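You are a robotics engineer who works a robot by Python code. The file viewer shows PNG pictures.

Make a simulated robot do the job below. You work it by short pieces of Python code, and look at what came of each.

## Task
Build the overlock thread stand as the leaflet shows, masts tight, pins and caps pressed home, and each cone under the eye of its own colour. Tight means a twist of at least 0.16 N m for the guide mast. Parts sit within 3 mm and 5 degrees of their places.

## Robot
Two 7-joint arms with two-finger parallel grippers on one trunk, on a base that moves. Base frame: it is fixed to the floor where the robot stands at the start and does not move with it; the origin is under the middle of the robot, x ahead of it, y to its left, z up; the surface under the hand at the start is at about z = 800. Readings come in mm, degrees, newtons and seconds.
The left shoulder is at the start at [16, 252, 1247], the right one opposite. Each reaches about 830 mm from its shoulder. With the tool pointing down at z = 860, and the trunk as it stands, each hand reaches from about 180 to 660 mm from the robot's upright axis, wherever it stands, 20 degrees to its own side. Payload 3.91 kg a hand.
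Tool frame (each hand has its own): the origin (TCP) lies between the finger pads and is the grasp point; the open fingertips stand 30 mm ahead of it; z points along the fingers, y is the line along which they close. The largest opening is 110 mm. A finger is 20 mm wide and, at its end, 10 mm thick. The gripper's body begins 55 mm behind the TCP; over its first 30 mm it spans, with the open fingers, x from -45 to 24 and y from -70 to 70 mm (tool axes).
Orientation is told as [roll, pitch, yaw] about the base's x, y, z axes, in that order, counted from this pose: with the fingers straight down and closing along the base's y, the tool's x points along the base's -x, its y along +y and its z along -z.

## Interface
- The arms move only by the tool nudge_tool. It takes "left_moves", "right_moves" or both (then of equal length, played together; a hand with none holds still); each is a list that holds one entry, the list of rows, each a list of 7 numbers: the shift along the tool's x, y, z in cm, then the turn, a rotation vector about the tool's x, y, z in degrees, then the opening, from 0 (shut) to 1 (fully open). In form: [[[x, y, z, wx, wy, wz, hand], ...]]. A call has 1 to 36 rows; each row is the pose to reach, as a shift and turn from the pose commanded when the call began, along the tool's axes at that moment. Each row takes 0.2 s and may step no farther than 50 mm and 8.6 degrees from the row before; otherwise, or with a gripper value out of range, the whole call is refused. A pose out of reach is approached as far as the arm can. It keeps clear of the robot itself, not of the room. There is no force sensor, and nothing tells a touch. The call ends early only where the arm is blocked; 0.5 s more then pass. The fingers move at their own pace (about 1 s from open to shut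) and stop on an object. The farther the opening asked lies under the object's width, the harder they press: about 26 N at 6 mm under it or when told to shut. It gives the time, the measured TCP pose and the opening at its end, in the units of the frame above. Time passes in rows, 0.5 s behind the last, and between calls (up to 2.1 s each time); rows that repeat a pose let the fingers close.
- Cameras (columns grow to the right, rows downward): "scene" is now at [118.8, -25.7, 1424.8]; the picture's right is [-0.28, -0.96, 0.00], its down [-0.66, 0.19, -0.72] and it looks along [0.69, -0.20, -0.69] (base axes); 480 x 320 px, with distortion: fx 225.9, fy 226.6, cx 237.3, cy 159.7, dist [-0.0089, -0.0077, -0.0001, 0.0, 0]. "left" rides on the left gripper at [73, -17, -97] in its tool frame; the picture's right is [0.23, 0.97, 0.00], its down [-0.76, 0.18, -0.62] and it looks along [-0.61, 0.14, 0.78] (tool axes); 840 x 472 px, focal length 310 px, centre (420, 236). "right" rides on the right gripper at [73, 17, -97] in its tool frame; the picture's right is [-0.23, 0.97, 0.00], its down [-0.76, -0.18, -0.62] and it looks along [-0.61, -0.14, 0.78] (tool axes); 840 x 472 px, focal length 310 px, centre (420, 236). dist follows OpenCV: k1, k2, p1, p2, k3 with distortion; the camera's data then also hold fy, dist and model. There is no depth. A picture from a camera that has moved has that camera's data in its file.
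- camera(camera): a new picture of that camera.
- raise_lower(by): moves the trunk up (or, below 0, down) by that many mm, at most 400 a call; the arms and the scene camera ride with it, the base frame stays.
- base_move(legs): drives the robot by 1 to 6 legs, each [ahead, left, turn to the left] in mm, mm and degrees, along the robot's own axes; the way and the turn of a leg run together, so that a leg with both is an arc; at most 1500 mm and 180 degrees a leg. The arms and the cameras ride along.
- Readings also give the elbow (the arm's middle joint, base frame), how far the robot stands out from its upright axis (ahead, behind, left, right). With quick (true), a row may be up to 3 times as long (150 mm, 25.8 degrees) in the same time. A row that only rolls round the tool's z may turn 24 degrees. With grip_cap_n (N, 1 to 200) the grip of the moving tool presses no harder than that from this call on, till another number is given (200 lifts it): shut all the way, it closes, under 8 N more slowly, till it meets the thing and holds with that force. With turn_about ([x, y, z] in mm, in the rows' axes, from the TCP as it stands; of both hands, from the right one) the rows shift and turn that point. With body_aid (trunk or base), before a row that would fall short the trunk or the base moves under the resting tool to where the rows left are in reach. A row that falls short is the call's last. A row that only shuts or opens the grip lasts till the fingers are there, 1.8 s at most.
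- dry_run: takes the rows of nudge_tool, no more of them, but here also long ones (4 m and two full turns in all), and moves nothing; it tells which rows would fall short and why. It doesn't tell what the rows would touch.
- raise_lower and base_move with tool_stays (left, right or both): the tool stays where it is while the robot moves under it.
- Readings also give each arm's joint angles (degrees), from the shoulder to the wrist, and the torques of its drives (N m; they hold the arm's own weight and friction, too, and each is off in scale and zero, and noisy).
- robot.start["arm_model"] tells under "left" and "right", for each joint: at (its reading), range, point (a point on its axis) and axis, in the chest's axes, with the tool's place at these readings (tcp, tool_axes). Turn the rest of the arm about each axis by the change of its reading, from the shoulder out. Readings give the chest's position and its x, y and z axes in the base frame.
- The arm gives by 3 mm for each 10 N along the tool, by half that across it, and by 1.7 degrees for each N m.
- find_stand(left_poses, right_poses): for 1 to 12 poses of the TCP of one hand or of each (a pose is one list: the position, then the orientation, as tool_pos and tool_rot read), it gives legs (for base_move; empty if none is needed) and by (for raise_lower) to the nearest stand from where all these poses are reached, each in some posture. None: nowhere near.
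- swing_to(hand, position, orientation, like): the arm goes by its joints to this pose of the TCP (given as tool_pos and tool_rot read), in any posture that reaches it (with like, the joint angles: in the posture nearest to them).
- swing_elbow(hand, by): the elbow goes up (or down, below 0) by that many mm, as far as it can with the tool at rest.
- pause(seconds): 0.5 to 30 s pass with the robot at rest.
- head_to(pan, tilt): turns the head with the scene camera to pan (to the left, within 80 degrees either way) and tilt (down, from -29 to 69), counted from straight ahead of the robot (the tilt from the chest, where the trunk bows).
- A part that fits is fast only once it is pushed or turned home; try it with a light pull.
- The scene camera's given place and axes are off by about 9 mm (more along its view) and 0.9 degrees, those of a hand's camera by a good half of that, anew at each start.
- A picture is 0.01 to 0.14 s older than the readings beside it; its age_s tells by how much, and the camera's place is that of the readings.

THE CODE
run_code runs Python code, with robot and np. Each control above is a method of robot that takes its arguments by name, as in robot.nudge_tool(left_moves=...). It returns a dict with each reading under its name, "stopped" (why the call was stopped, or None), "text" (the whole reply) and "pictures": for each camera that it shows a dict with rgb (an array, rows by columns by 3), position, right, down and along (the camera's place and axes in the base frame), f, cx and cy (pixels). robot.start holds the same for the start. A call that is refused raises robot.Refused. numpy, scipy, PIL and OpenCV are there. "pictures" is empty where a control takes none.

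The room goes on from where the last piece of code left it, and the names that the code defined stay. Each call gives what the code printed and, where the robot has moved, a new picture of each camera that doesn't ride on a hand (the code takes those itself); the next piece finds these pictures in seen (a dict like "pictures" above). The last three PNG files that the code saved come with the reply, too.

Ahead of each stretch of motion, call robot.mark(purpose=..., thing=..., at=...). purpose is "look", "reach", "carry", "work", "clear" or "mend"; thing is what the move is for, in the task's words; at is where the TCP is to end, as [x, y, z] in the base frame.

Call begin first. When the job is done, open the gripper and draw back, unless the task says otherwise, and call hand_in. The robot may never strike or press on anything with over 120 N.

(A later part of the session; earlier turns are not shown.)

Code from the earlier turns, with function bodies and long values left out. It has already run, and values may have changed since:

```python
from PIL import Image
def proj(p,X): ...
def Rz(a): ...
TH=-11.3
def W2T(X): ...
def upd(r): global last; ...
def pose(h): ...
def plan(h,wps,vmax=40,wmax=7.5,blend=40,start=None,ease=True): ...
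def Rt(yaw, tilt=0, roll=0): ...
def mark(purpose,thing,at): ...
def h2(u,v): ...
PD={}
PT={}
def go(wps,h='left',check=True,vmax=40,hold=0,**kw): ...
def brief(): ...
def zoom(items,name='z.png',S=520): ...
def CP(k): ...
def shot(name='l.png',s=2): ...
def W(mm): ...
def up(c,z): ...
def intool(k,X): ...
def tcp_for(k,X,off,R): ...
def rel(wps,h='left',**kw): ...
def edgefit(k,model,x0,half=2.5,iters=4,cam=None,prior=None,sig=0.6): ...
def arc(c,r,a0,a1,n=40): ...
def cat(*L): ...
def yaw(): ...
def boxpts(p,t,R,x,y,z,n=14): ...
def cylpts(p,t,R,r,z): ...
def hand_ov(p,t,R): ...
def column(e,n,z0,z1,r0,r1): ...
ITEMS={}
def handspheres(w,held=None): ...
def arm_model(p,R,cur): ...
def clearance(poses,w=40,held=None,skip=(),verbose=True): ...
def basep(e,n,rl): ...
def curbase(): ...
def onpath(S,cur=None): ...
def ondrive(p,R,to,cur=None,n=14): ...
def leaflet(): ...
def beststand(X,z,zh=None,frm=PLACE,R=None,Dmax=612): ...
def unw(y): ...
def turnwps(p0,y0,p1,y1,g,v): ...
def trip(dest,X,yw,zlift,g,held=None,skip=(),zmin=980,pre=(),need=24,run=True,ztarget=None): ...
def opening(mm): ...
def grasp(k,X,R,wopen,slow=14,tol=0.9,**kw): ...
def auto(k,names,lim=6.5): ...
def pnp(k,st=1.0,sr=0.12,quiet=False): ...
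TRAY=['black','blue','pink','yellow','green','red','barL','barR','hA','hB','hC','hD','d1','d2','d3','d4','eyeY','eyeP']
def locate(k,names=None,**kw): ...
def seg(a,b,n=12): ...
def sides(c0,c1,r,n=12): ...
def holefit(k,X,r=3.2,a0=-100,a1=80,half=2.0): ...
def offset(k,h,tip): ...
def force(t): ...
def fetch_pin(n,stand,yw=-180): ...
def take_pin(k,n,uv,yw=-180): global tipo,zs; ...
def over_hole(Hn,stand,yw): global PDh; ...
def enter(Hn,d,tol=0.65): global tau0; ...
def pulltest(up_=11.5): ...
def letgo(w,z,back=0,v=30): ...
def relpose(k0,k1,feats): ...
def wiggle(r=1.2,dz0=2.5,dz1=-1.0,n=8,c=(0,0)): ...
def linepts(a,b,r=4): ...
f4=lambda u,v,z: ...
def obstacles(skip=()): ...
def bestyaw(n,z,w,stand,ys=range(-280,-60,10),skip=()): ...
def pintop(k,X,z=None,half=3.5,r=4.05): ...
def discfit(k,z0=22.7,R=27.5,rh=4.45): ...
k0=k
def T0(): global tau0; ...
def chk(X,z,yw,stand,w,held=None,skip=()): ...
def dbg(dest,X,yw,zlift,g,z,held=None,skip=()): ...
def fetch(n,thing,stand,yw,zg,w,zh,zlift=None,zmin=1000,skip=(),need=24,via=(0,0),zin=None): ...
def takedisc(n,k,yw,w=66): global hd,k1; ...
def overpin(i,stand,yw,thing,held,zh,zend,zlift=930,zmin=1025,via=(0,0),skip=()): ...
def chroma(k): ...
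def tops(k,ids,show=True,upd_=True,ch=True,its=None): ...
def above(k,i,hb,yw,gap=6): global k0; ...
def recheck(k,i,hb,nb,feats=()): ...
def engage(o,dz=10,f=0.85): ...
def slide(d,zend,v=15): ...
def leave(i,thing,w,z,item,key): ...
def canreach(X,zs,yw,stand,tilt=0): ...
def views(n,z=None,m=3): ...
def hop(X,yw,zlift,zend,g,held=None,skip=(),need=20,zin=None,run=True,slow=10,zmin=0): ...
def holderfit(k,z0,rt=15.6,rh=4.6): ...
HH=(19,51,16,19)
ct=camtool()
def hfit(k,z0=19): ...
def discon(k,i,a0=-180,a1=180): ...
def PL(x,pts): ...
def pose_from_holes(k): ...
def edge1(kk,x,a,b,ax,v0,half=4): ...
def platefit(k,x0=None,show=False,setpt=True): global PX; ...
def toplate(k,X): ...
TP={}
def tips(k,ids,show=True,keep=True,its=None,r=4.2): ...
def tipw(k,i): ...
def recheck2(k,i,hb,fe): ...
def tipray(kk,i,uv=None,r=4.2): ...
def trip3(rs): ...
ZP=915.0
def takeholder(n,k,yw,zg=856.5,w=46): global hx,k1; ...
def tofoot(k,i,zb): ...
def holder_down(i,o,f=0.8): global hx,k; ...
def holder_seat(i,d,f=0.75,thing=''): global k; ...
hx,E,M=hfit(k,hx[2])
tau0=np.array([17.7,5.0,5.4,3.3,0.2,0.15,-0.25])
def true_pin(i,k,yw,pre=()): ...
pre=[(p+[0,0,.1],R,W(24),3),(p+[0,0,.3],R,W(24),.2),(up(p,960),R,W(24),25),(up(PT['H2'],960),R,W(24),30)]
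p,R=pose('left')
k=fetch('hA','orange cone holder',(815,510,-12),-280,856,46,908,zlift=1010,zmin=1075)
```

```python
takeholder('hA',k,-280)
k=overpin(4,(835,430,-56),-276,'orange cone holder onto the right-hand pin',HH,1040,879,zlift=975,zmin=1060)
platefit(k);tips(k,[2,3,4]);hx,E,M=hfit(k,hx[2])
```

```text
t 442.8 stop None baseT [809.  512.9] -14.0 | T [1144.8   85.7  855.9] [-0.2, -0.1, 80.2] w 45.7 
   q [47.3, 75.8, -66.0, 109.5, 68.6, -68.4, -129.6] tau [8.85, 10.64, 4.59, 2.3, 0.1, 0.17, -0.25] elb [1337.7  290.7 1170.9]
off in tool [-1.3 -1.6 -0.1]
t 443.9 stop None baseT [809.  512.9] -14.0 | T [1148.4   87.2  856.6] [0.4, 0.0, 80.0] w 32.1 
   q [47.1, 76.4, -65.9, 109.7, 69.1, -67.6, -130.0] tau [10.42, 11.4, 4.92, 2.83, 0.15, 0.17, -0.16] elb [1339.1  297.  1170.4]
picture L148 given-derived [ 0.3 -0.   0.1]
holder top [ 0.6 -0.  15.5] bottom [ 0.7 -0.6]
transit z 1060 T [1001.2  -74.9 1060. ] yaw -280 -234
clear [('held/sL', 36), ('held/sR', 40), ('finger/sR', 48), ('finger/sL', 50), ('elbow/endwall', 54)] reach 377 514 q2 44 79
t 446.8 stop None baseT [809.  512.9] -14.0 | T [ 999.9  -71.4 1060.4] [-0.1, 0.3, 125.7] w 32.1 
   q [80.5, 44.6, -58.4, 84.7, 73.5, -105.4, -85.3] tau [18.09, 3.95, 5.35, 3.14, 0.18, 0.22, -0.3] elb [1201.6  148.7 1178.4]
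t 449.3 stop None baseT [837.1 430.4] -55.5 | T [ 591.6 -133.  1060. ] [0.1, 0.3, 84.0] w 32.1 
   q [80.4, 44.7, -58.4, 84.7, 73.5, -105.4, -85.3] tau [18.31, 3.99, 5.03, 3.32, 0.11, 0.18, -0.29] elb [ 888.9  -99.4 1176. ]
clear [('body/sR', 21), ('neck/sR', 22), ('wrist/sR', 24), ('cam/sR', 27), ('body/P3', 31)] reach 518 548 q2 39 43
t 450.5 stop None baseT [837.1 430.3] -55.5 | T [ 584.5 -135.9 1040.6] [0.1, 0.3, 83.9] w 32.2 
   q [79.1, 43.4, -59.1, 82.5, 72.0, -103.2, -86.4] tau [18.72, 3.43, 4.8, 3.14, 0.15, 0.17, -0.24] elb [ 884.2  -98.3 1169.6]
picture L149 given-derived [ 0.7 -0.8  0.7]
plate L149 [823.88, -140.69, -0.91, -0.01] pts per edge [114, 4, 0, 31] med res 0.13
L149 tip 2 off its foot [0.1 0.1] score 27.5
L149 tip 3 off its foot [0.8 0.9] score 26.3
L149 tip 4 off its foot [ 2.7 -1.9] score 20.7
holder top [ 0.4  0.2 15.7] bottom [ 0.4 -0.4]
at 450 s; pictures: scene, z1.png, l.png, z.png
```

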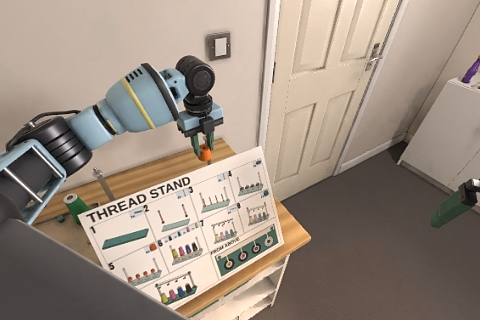

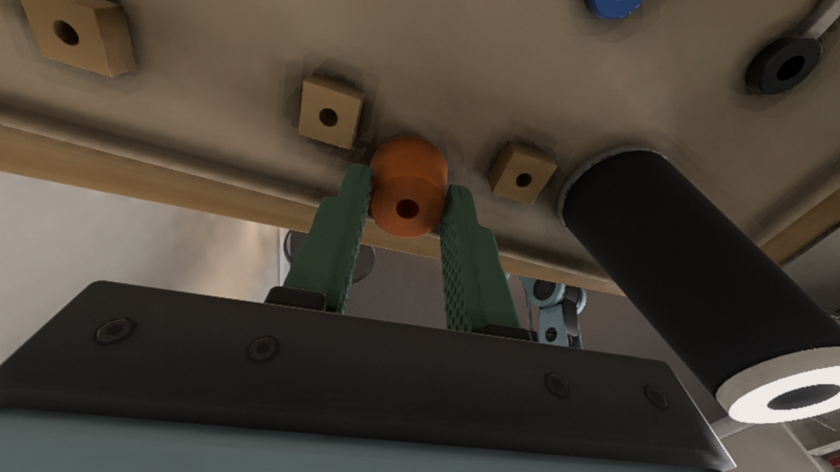

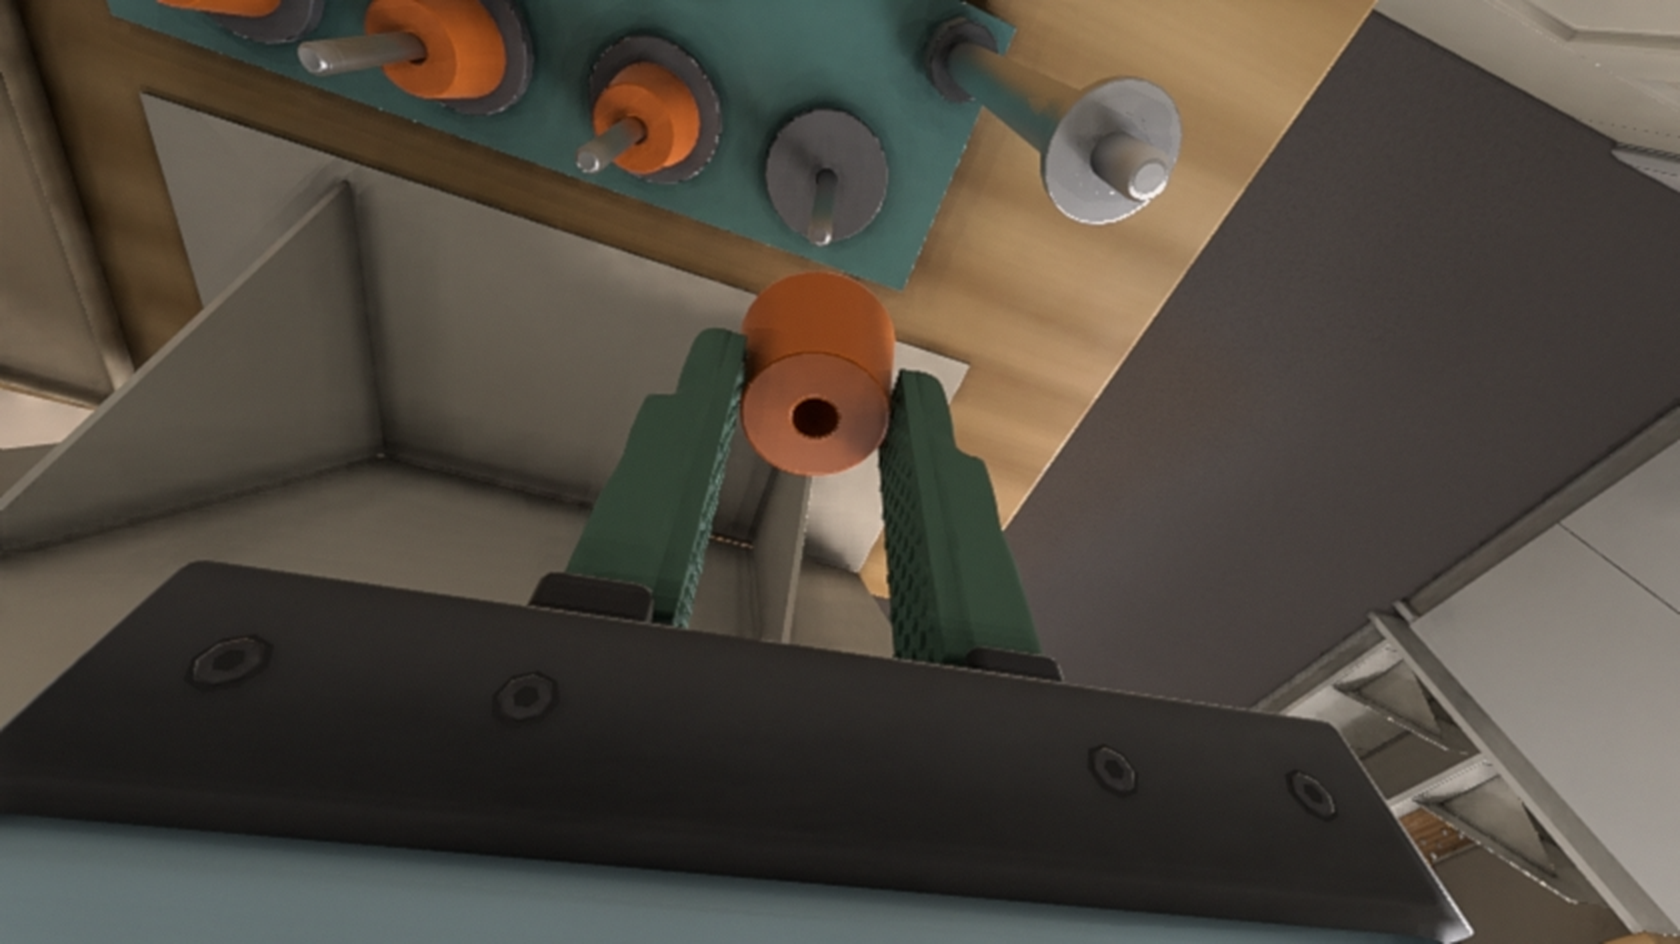

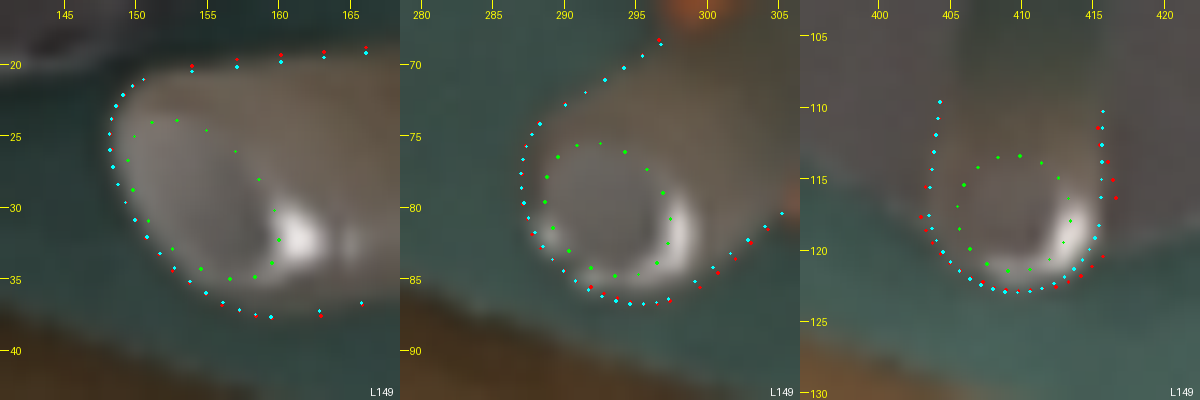

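```python
for i in(2,3,4): PT['T%d'%i]=tipw(k,i)
hb=np.array([0.55,-0.45,47.8])
upd(robot.swing_elbow(hand='left',by=42));brief()
k=above(k,4,hb,-276)
fe=[(*proj(CP(k0),PT['T2']),ZP,8),(*proj(CP(k0),PT['T3']),ZP,8),(*h2(143,93),802,8),(*h2(968,365),802,8),(*h2(825,118),829,12),(*h2(903,288),819.6,7),(*h2(1014,31),819.6,6)]
o=recheck2(k,4,hb,fe)
```

```text
t 451.4 stop None baseT [837.1 430.2] -55.5 | T [ 584.1 -135.9 1041.1] [-0.1, 0.4, 84.1] w 32.2 
   q [89.9, 46.5, -76.9, 82.4, 81.8, -94.5, -84.4] tau [18.38, 2.55, 5.74, 1.65, 0.24, 0.19, -0.26] elb [ 890.5 -105.3 1211. ]
t 453.0 stop None baseT [837.1 430.3] -55.5 | T [ 586.2 -137.6  968.1] [0.1, -0.3, 84.2] w 32.2 
   q [84.1, 46.1, -79.6, 80.1, 79.5, -86.4, -85.9] tau [18.73, 2.71, 5.69, 2.01, 0.15, 0.11, -0.21] elb [ 889.7 -103.3 1183.8]
picture L150 given-derived [ 0.7 -1.2  0.2]
    [155.  30.] 0.87 [3.9 3.5]
    [293.  80.] 0.91 [1.6 1.1]
    [71. 46.] 0.46 [6.5 4.5]
    [484. 182.] 0.98 [0.3 0.3]
    [412.  59.] 0.97 [-0.1  0.9]
    [451. 144.] 0.57 [ 1.2 -2. ]
    [507.  15.] 0.65 [-0.1  0.9]
relpose L150 5 [-0.03, -0.69, 0.57, -0.01, -0.04, -0.18] res 0.65
plate L150 [823.72, -139.12, -0.67, -0.23] pts per edge [69, 7, 0, 31] med res 0.13
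offset by patches [-0.2 -0.3 -5.9] by plate [-0.2 -0.4 -5.5]
at 453 s; pictures: scene, l.png
```

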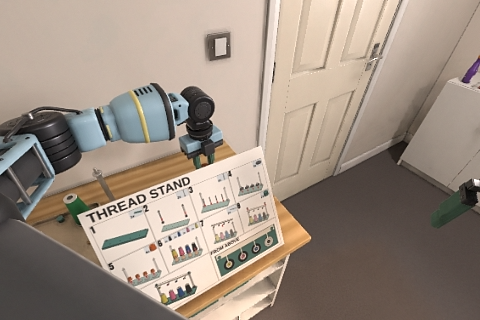

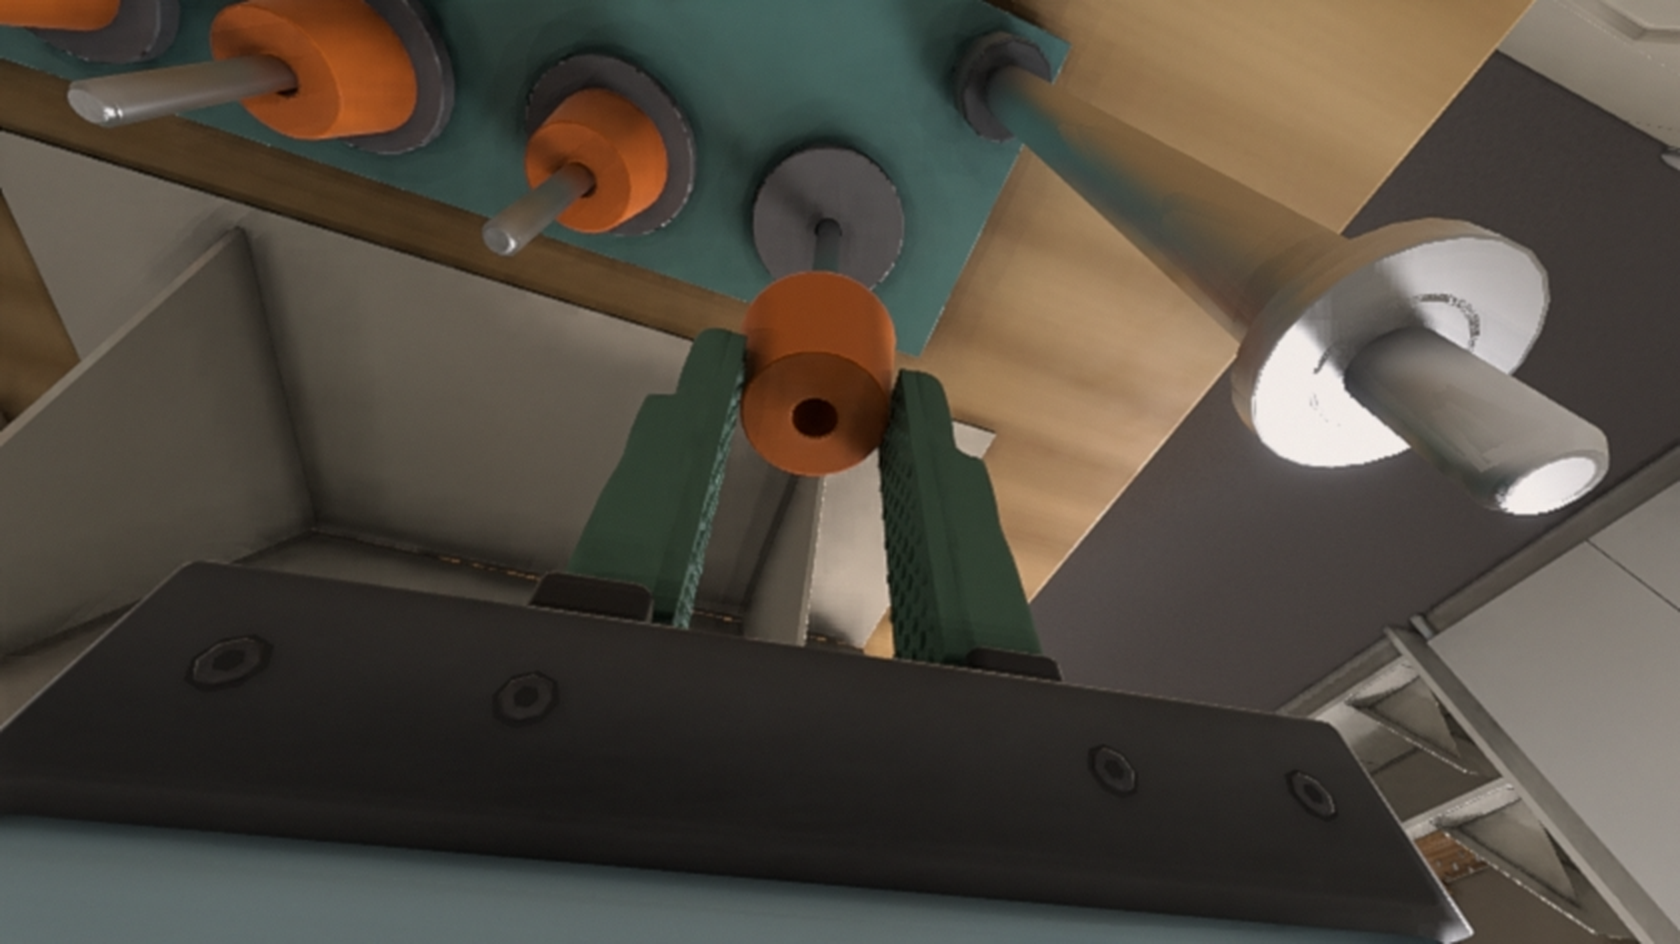

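```python
d=holder_down(4,o)
```

```text
t 454.4 stop None baseT [837.1 430.3] -55.5 | T [ 584.4 -137.6  957.4] [0.1, -0.3, 84.2] w 32.2 
   q [83.1, 45.6, -79.8, 79.3, 78.9, -85.3, -86.2] tau [18.35, 2.78, 5.28, 2.21, 0.06, 0.25, -0.19] elb [ 890.3 -101.7 1174.6]
force [-0.6 -0.4 -1.2]
picture L151 given-derived [ 1.5 -0.6 -0.2]
holder top [ 0.8  0.  15.1] bottom [ 1.1 -0.2]
plate L151 [822.9, -139.39, -0.71, 0.27] pts per edge [64, 7, 0, 30] med res 0.15
to foot [-1.9  1.4  0.3]
t 456.4 stop None baseT [837.1 430.3] -55.5 | T [ 582.9 -138.   904.4] [0.1, -0.3, 84.2] w 32.2 
   q [78.3, 43.4, -80.6, 75.1, 76.3, -80.0, -87.6] tau [18.97, 4.29, 5.22, 2.59, 0.12, 0.26, -0.14] elb [ 883.   -92.4 1153.2]
picture L152 given-derived [ 3.  -0.4  0.8]
holder top [ 0.4 -0.1 15.9] bottom [ 0.9 -0.4]
plate L152 [822.48, -140.6, -0.71, 0.54] pts per edge [37, 8, 0, 26] med res 0.14
to foot [-0.8  0.6  0.5]
at 456 s; pictures: scene, z0.png, z.png, l.png
```

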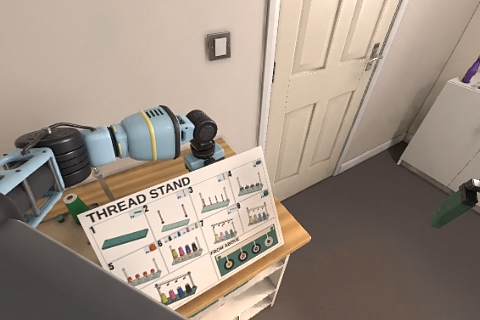

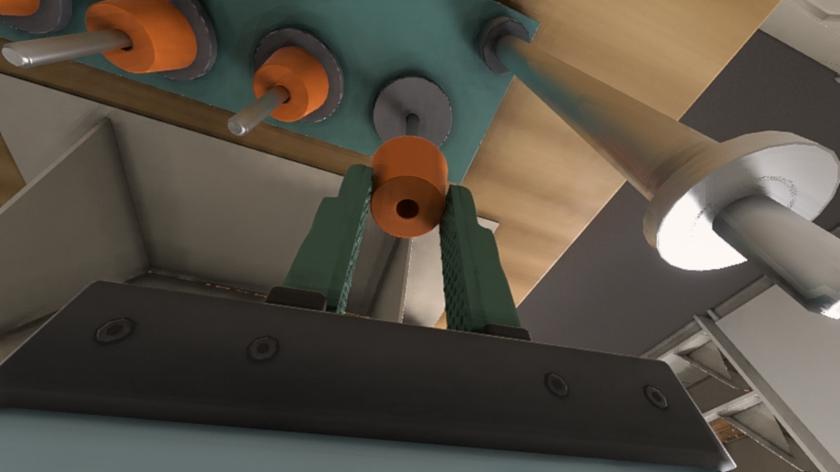

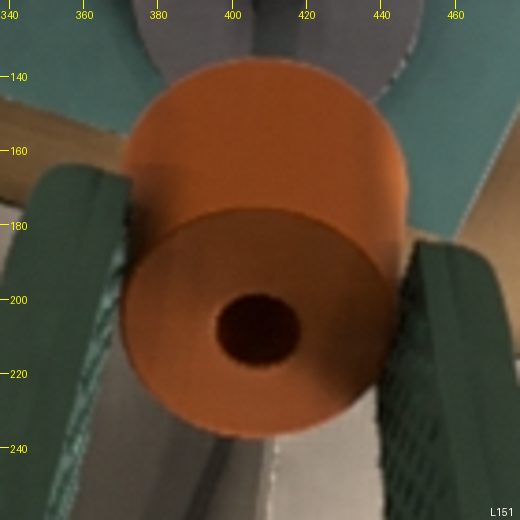

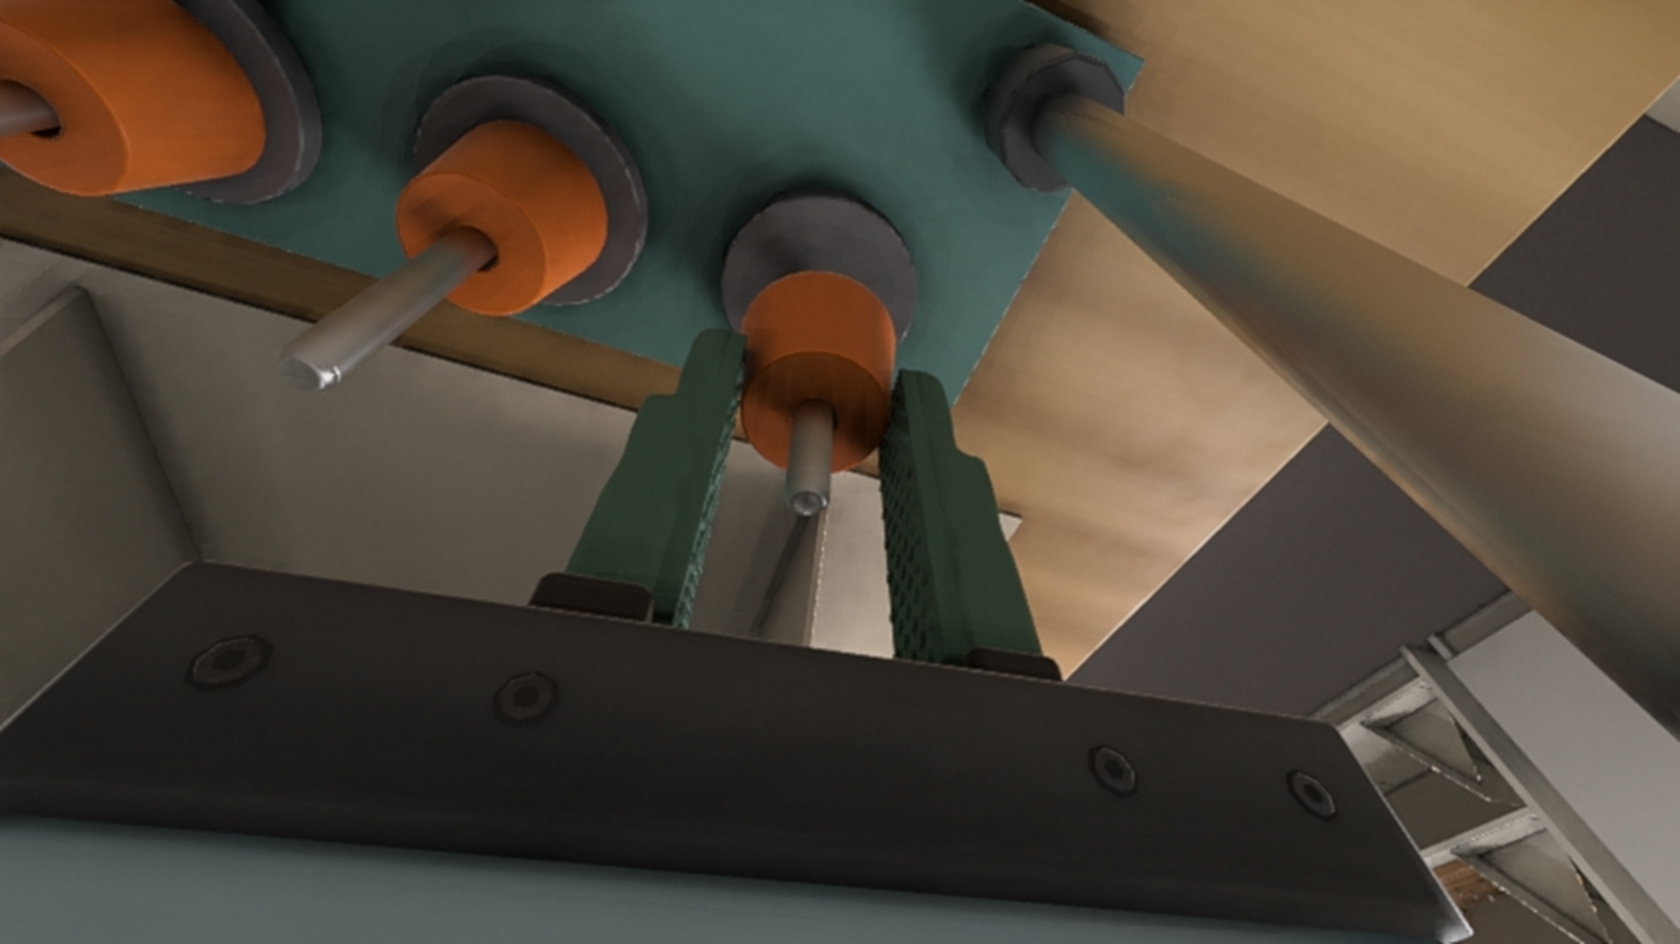

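```python
z=pose('left')[0][2]+PD[k][2]-hb[2];dz=829.0-z;T0();f=0.6
rel([((f*d[0],f*d[1],-10),0.0,6),((f*d[0],f*d[1],dz+6),0.0,10),((f*d[0],f*d[1],dz),0.0,4)]);print(force(tau0))
mark('clear','cone holder on the right-hand pin',up(PT['H4'],930));letgo(44,930,back=-0.5)
ITEMS['D4']=np.array([*W2T(PT['H4'])[:2],820,861,27.5,16])
k=shot();platefit(k);tips(k,[3,4])
```

```text
t 458.0 stop None baseT [837.1 430.3] -55.5 | T [ 584.7 -138.4  876.6] [0.1, -0.3, 84.2] w 32.2 
   q [75.9, 42.0, -80.9, 72.2, 75.2, -77.3, -88.8] tau [18.69, 3.2, 5.06, 2.59, 0.18, 0.16, -0.25] elb [ 878.7  -88.8 1141.6]
[-0.2  0.9 -0.5]
t 459.6 stop None baseT [837.1 430.3] -55.5 | T [ 586.6 -133.3  930.6] [0.1, -0.3, 84.2] w 44.0 
   q [80.5, 44.8, -80.7, 78.3, 77.6, -82.5, -86.0] tau [19.57, 3.5, 5.25, 2.21, 0.3, 0.03, -0.24] elb [ 888.8  -97.7 1168.7]
picture L153 given-derived [ 0.5 -0.5  1.1]
plate L153 [824.59, -139.34, -0.68, -0.78] pts per edge [70, 4, 0, 28] med res 0.21
L153 tip 3 off its foot [0.5 0.5] score 19.0
L153 tip 4 off its foot [ 0.4 -0.2] score 17.3
at 460 s; pictures: scene, l.png, z.png
```

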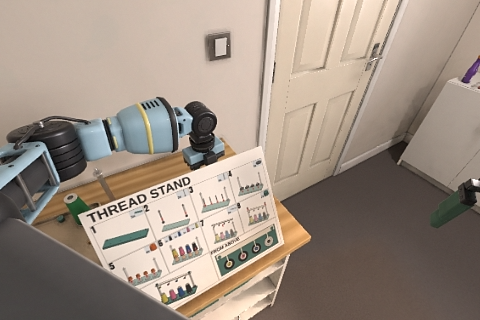

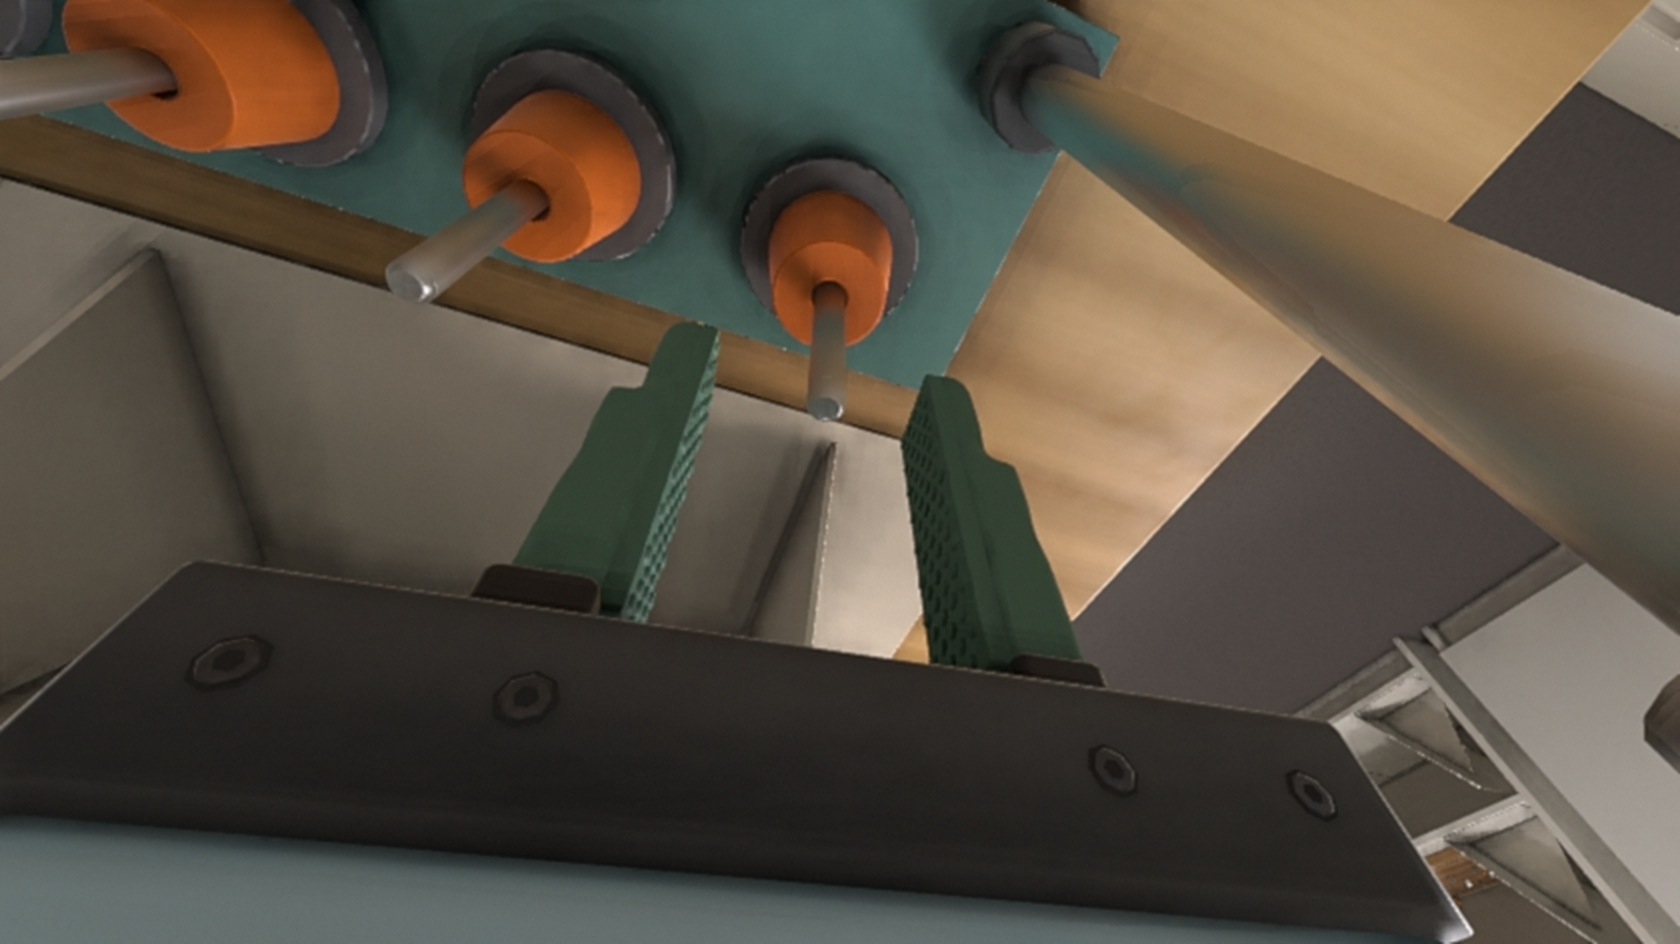

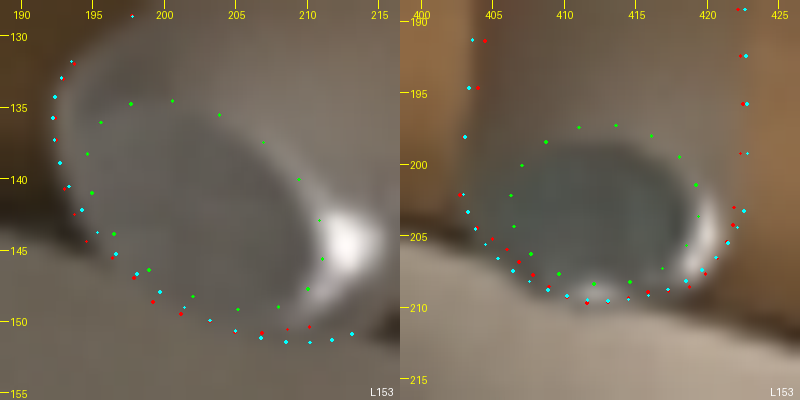

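```python
for n,sts,ys in (('black',[(815,510,-14),(835,480,-26),(850,450,-36)],(-285,-270)),('blue',[(890,432,-48)],(-290,-275,-260,-245)),('pink',[(890,432,-40),(890,432,-48)],(-285,-270,-255)),('yellow',[(820,510,-15),(800,510,-15)],(-275,-265,-125))):
    for st in sts:
        for yw in ys:
            print(n,st,yw,end=' ');chk(PT[n],906,yw,st,56,None,[n])
p=robot.camera(camera='scene')['pictures']['scene']
Image.fromarray(p['rgb']).crop((70,130,300,320)).resize((1150,950),Image.LANCZOS).save('z3.png')
```

```text
black (815, 510, -14) -285 clear [('finger/rim', 76), ('body/leaflet', 88), ('elbow/endwall', 96), ('finger/leaflet', 96), ('wrist/leaflet', 119)] reach 361 392 q2 62 64
black (815, 510, -14) -270 clear [('finger/rim', 72), ('body/leaflet', 89), ('elbow/endwall', 96), ('finger/leaflet', 96), ('body-/leaflet', 111)] reach 361 392 q2 62 64
black (835, 480, -26) -285 clear [('elbow/endwall', 75), ('finger/rim', 76), ('body/leaflet', 88), ('finger/leaflet', 96), ('wrist/leaflet', 119)] reach 283 322 q2 81 83
black (835, 480, -26) -270 clear [('finger/rim', 72), ('elbow/endwall', 75), ('body/leaflet', 89), ('finger/leaflet', 96), ('body-/leaflet', 111)] reach 283 322 q2 81 83
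black (850, 450, -36) -285 clear [('elbow/endwall', 66), ('finger/rim', 76), ('body/leaflet', 88), ('finger/leaflet', 96), ('wrist/leaflet', 119)] reach 216 265 q2 98 99
black (850, 450, -36) -270 clear [('elbow/endwall', 66), ('finger/rim', 72), ('body/leaflet', 89), ('finger/leaflet', 96), ('body-/leaflet', 111)] reach 216 265 q2 98 99
blue (890, 432, -48) -290 clear [('finger/pink', 47), ('body/pink', 64), ('body-/pink', 77), ('finger/green', 79), ('body/green', 88)] reach 397 426 q2 95 97
blue (890, 432, -48) -275 clear [('finger/pink', 47), ('body/pink', 65), ('finger/green', 71), ('body/green', 80), ('body-/pink', 84)] reach 397 426 q2 95 97
blue (890, 432, -48) -260 clear [('finger/pink', 48), ('finger/green', 64), ('body/pink', 65), ('body/green', 75), ('body-/pink', 94)] reach 397 426 q2 95 97
blue (890, 432, -48) -245 clear [('finger/pink', 53), ('finger/green', 61), ('finger/slat1', 62), ('body/pink', 67), ('body/green', 73)] reach 397 426 q2 95 97
pink (890, 432, -40) -285 clear [('finger/blue', 47), ('elbow/endwall', 52), ('body/blue', 65), ('finger/slat2', 80), ('body-/blue', 85)] reach 425 452 q2 95 97
pink (890, 432, -40) -270 clear [('finger/blue', 47), ('elbow/endwall', 52), ('body/blue', 64), ('body-/blue', 77), ('finger/slat2', 80)] reach 425 452 q2 95 97
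pink (890, 432, -40) -255 clear [('finger/blue', 49), ('elbow/endwall', 52), ('body/blue', 65), ('body-/blue', 71), ('finger/slat2', 81)] reach 425 452 q2 95 97
pink (890, 432, -48) -285 clear [('finger/blue', 47), ('elbow/endwall', 61), ('body/blue', 65), ('finger/slat2', 80), ('body-/blue', 85)] reach 408 436 q2 109 111
pink (890, 432, -48) -270 clear [('finger/blue', 47), ('elbow/endwall', 61), ('body/blue', 64), ('body-/blue', 77), ('finger/slat2', 80)] reach 408 436 q2 109 111
pink (890, 432, -48) -255 clear [('finger/blue', 49), ('elbow/endwall', 61), ('body/blue', 65), ('body-/blue', 71), ('finger/slat2', 81)] reach 408 436 q2 109 111
yellow (820, 510, -15) -275 clear [('forearm/endwall', 37), ('elbow/endwall', 38), ('body/endwall', 46), ('wrist/endwall', 51), ('cam/endwall', 53)] reach 535 556 q2 79 81
yellow (820, 510, -15) -265 clear [('forearm/endwall', 37), ('elbow/endwall', 38), ('cam/endwall', 40), ('body/endwall', 45), ('wrist/endwall', 51)] reach 535 556 q2 79 81
yellow (820, 510, -15) -125 clear [('forearm/endwall', 37), ('elbow/endwall', 38), ('body/endwall', 46), ('wrist/endwall', 51), ('finger/endwall', 60)] reach 535 556 q2 79 81
yellow (800, 510, -15) -275 clear [('forearm/endwall', 45), ('body/endwall', 46), ('wrist/endwall', 51), ('cam/endwall', 53), ('elbow/endwall', 58)] reach 546 567 q2 78 81
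yellow (800, 510, -15) -265 clear [('cam/endwall', 40), ('forearm/endwall', 45), ('body/endwall', 45), ('wrist/endwall', 51), ('elbow/endwall', 58)] reach 546 567 q2 78 81
yellow (800, 510, -15) -125 clear [('forearm/endwall', 45), ('body/endwall', 46), ('wrist/endwall', 51), ('elbow/endwall', 58), ('finger/endwall', 60)] reach 546 567 q2 78 81
at 460 s; pictures: z3.png
```

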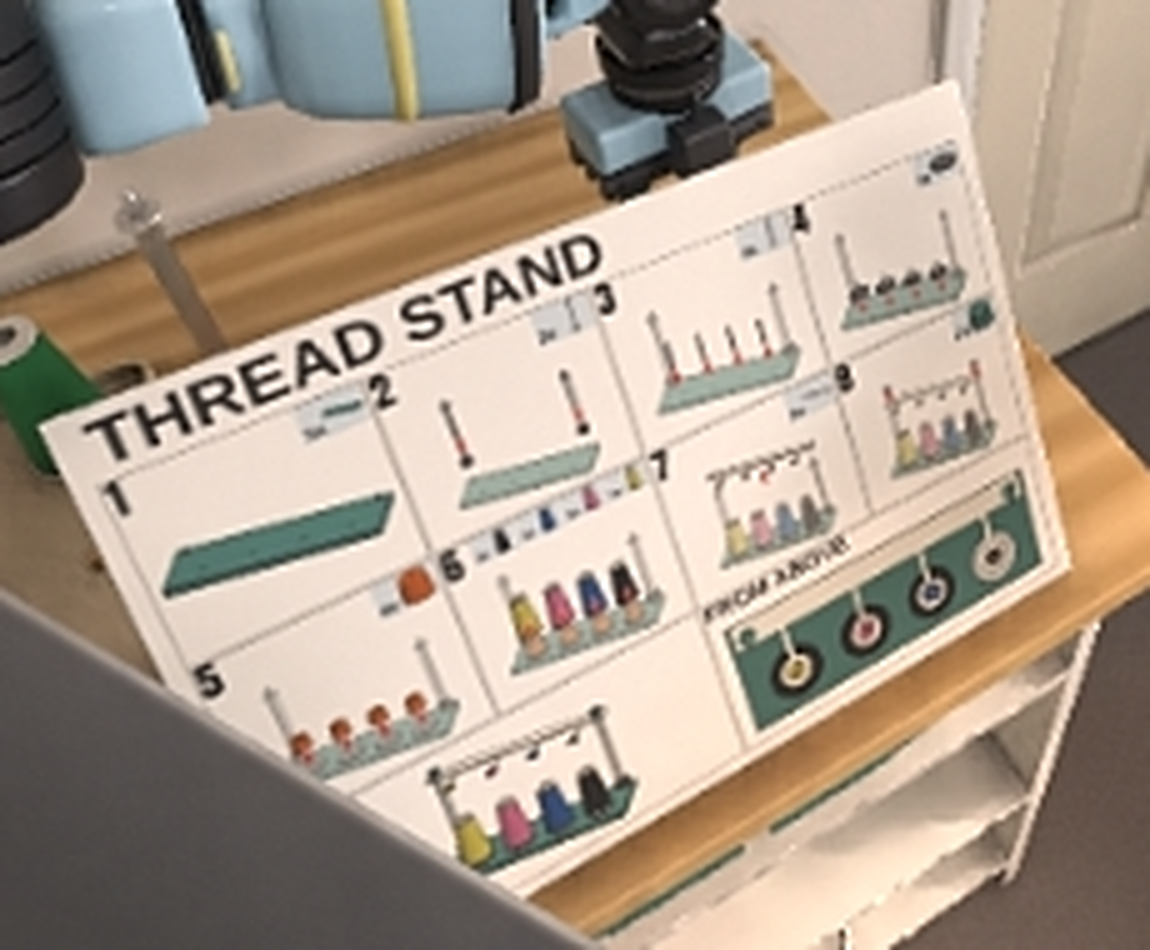

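```python
canreach(PT['black'],[1090,1040,980,940,906],-276,(822,500,-18))
k=fetch('black','black thread cone',(822,500,-18),-276,906,56,985,zlift=1045,zmin=1075)
```

```text
(822, 500, -18) -276 every row is in reach
transit z 1120 T [ 749.5  -40.5 1120. ] yaw -276 -314
clear [('finger/leaflet', 21), ('finger/sR', 42), ('body-/leaflet', 71), ('body/sR', 83), ('body/leaflet', 88)] reach 340 515 q2 43 70
t 462.0 stop None baseT [837.1 430.2] -55.5 | T [ 747.1  -45.5 1119.2] [0.2, 0.3, 46.2] w 55.9 
   q [92.9, 73.0, -70.2, 125.4, 95.7, -101.5, -104.5] tau [11.54, 1.62, 5.05, -0.42, 0.23, 0.11, -0.21] elb [1038.8 -110.  1244.2]
t 464.5 stop None baseT [822.6 503.2] -19.1 | T [1033.    62.5 1118.8] [0.2, 0.0, 82.5] w 55.9 
   q [92.9, 72.9, -70.2, 125.2, 95.8, -101.6, -104.4] tau [11.4, 1.62, 5.2, 0.23, 0.12, 0.15, -0.19] elb [1310.4  183.3 1245.5]
clear [('finger/rim', 73), ('body/leaflet', 88), ('elbow/endwall', 89), ('finger/leaflet', 96), ('body-/leaflet', 115)] reach 337 367 q2 70 71
t 466.1 stop None baseT [822.6 503.3] -19.1 | T [1039.3   74.9  987.7] [0.0, -0.2, 84.1] w 55.9 
   q [76.7, 75.0, -78.2, 127.1, 78.9, -85.0, -103.5] tau [10.27, 5.5, 4.48, 2.11, 0.11, 0.25, -0.24] elb [1318.   200.1 1212.8]
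picture L154 given-derived [ 1.9  0.3 -0.4]
pnp L154 ['black'] [-0.14, 0.12, 0.05, 0.01, 0.01, 0.0] maxres 0.0
black in tool [ 2.   0.2 76. ]
at 466 s; pictures: scene, l.png
```

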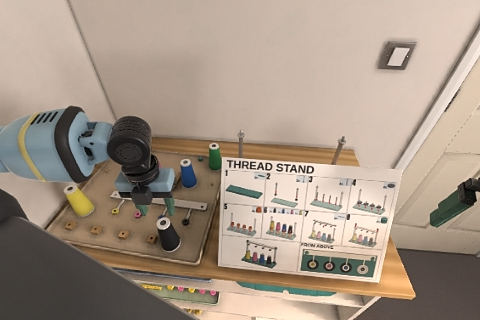

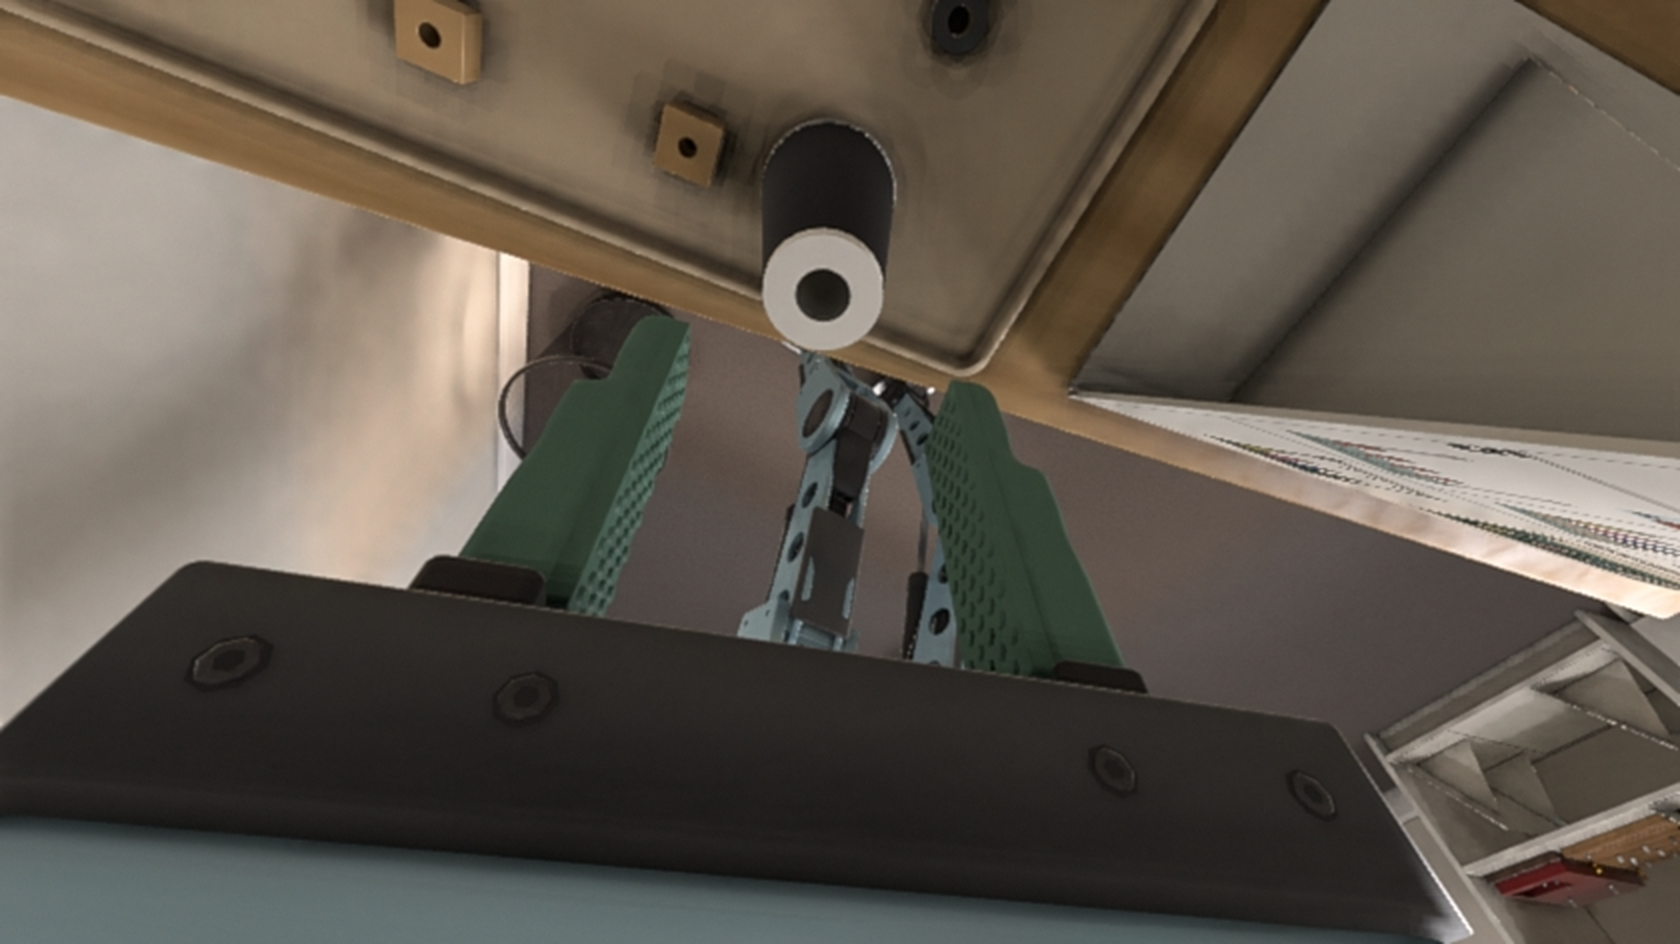

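```python
x,E,M=edgefit(k,lambda x:cat(arc([x[0],x[1],76],x[2],0,350,36),arc([x[0],x[1],76],x[3],100,260,24),arc([x[0],x[1],76+104.8],x[4],-75,55,24)),[2,.2,7.5,17.5,27],half=4,cam=ct,iters=5);print(x)
CH,CT,CB=x[2:]
def cfit(k,z0):
    x,E,M=edgefit(k,lambda x:cat(arc(x[:3],CH,0,350,36),arc(x[:3],CT,120,240,24),arc([x[3],x[4],x[2]+104.8],CB,-70,50,30)),[0,0,z0,0,0],half=5,cam=ct,iters=6,prior=lambda y:[(y[2]-z0)/1.0])
    print('cone top',x[:3],'bottom',x[3:]);return x,E,M
ka=k
grasp(k,up(PT['black'],904),Rt(-276),56)
k1=shot('z1.png',1);cx,E1,M1=cfit(k1,-7.8)
zoom([(ka,412,118,65,[E,M]),(k1,408,195,115,[E1,M1])])
```

```text
[ 2.1  0.1  7.7 17.1 26.8]
t 467.8 stop None baseT [822.6 503.3] -19.1 | T [1039.1   72.6  901.9] [-0.1, 0.3, 84.0] w 55.9 
   q [69.5, 71.2, -85.1, 120.9, 68.5, -74.7, -103.3] tau [10.74, 5.01, 4.66, 2.62, 0.21, 0.24, -0.24] elb [1308.4  197.  1183.9]
off in tool [-0.5 -0.2 -2. ]
t 468.8 stop None baseT [822.6 503.3] -19.1 | T [1039.    72.5  901.8] [0.0, 0.3, 83.9] w 40.3 
   q [69.4, 71.2, -85.1, 120.9, 68.5, -74.6, -103.3] tau [10.6, 6.35, 4.61, 3.45, 0.19, 0.14, -0.27] elb [1308.4  197.  1183.9]
picture L155 given-derived [ 1.2 -0.4  1.1]
cone top [  0.3  -0.  -10.4] bottom [-1.2 -0.1]
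at 469 s; pictures: scene, z1.png, z.png
```

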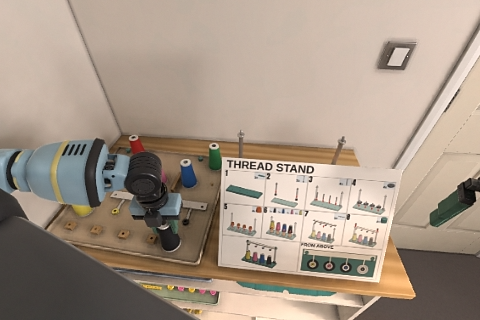

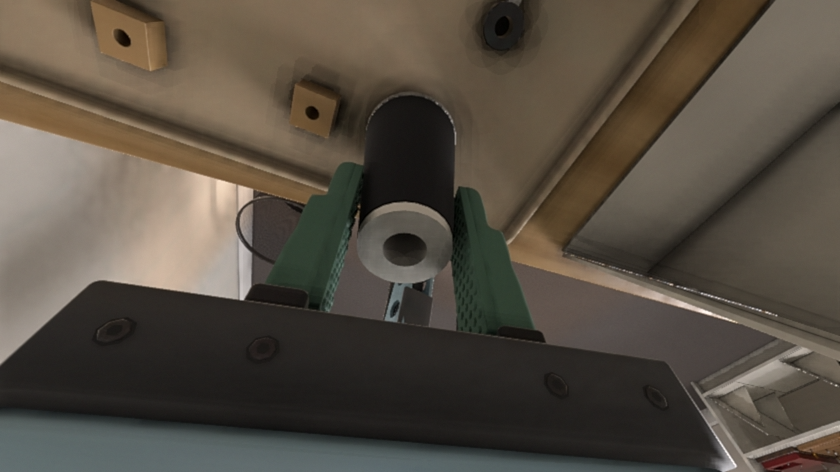

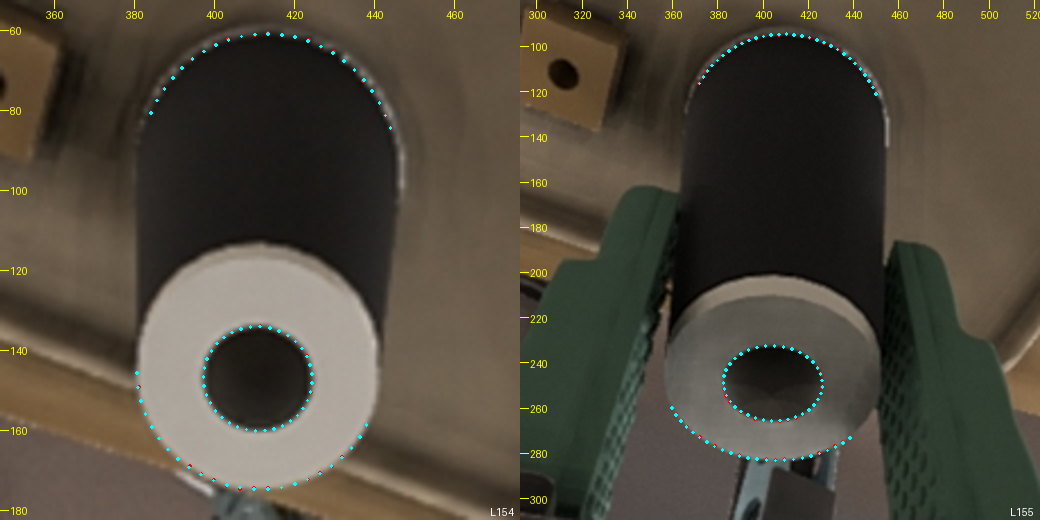

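```python
del ITEMS['black'];TRAY.remove('black')
HC=(-10,95,18,27)
for via in ((0,0),(0,15),(0,25)):
    try: trip((835,430,-56),PT['H4']+Rz(TH)@[*via,0],-276,1000,0.0,held=HC,zmin=1045,run=False)
    except RuntimeError as ex: print(via,ex)
```

```text
transit z 1060 T [ 962.5 -100.  1060. ] yaw -276 -239
clear [('held/sL', 27), ('held/sR', 34), ('held/P3', 38), ('held/P2', 39), ('held/P4', 42)] reach 345 515 q2 44 70
transit z 1060 T [ 953.5  -88.  1060. ] yaw -276 -239
clear [('held/P3', 38), ('held/P2', 38), ('held/P1', 38), ('held/P4', 39), ('held/sL', 42)] reach 343 505 q2 44 70
transit z 1060 T [ 947.5  -80.  1060. ] yaw -276 -239
clear [('held/P3', 38), ('held/P2', 39), ('held/P1', 41), ('held/P4', 41), ('body-/leaflet', 46)] reach 343 498 q2 44 70
at 469 s; pictures: none, as the robot has not moved
```

```python
k=overpin(4,(835,430,-56),-276,'black cone onto the right-hand holder',HC,1030,925,zlift=1000,zmin=1060,via=(0,13))
platefit(k);cx,E,M=cfit(k,cx[2]);hb=np.array([cx[3]+.4,cx[4],cx[2]+104.8]);print('to foot',tofoot(k,4,hb[2]))
```

```text
transit z 1060 T [ 954.7  -89.6 1060. ] yaw -276 -239
clear [('held/P3', 38), ('held/P1', 38), ('held/P2', 38), ('held/P4', 38), ('held/sL', 40)] reach 344 506 q2 44 70
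t 471.3 stop None baseT [822.6 503.3] -19.1 | T [ 955.4  -91.9 1060.8] [-0.1, 0.0, 120.9] w 39.9 
   q [90.3, 47.9, -74.3, 86.6, 82.7, -97.8, -81.3] tau [18.07, 2.25, 5.72, 1.93, 0.19, 0.07, -0.2] elb [1192.8   99.8 1213.6]
t 473.4 stop None baseT [836.  426.6] -55.5 | T [ 593.7 -130.4 1061.3] [-0.2, 0.0, 84.7] w 39.9 
   q [90.3, 48.0, -74.3, 86.6, 82.7, -97.8, -81.4] tau [17.95, 2.54, 6.11, 2.28, 0.2, 0.17, -0.24] elb [ 902.4 -114.5 1211. ]
clear [('body/sR', 21), ('held/D3', 27), ('held/sR', 29), ('cam/sR', 30), ('finger/sR', 33)] reach 515 532 q2 41 43
t 474.6 stop None baseT [836.  426.6] -55.5 | T [ 585.8 -136.7 1027.8] [-0.1, 0.0, 84.2] w 39.9 
   q [87.6, 46.3, -75.1, 83.0, 80.6, -94.5, -83.9] tau [18.89, 2.6, 5.71, 1.81, 0.07, 0.2, -0.29] elb [ 891.5 -111.9 1200.2]
picture L156 given-derived [0.3 0.2 2. ]
plate L156 [824.59, -140.0, -0.86, -1.28] pts per edge [80, 5, 0, 26] med res 0.18
cone top [  0.5  -0.1 -10.1] bottom [-0.8 -0.3]
to foot [-1.6 -0.1 -1.3]
at 475 s; pictures: scene, l.png
```

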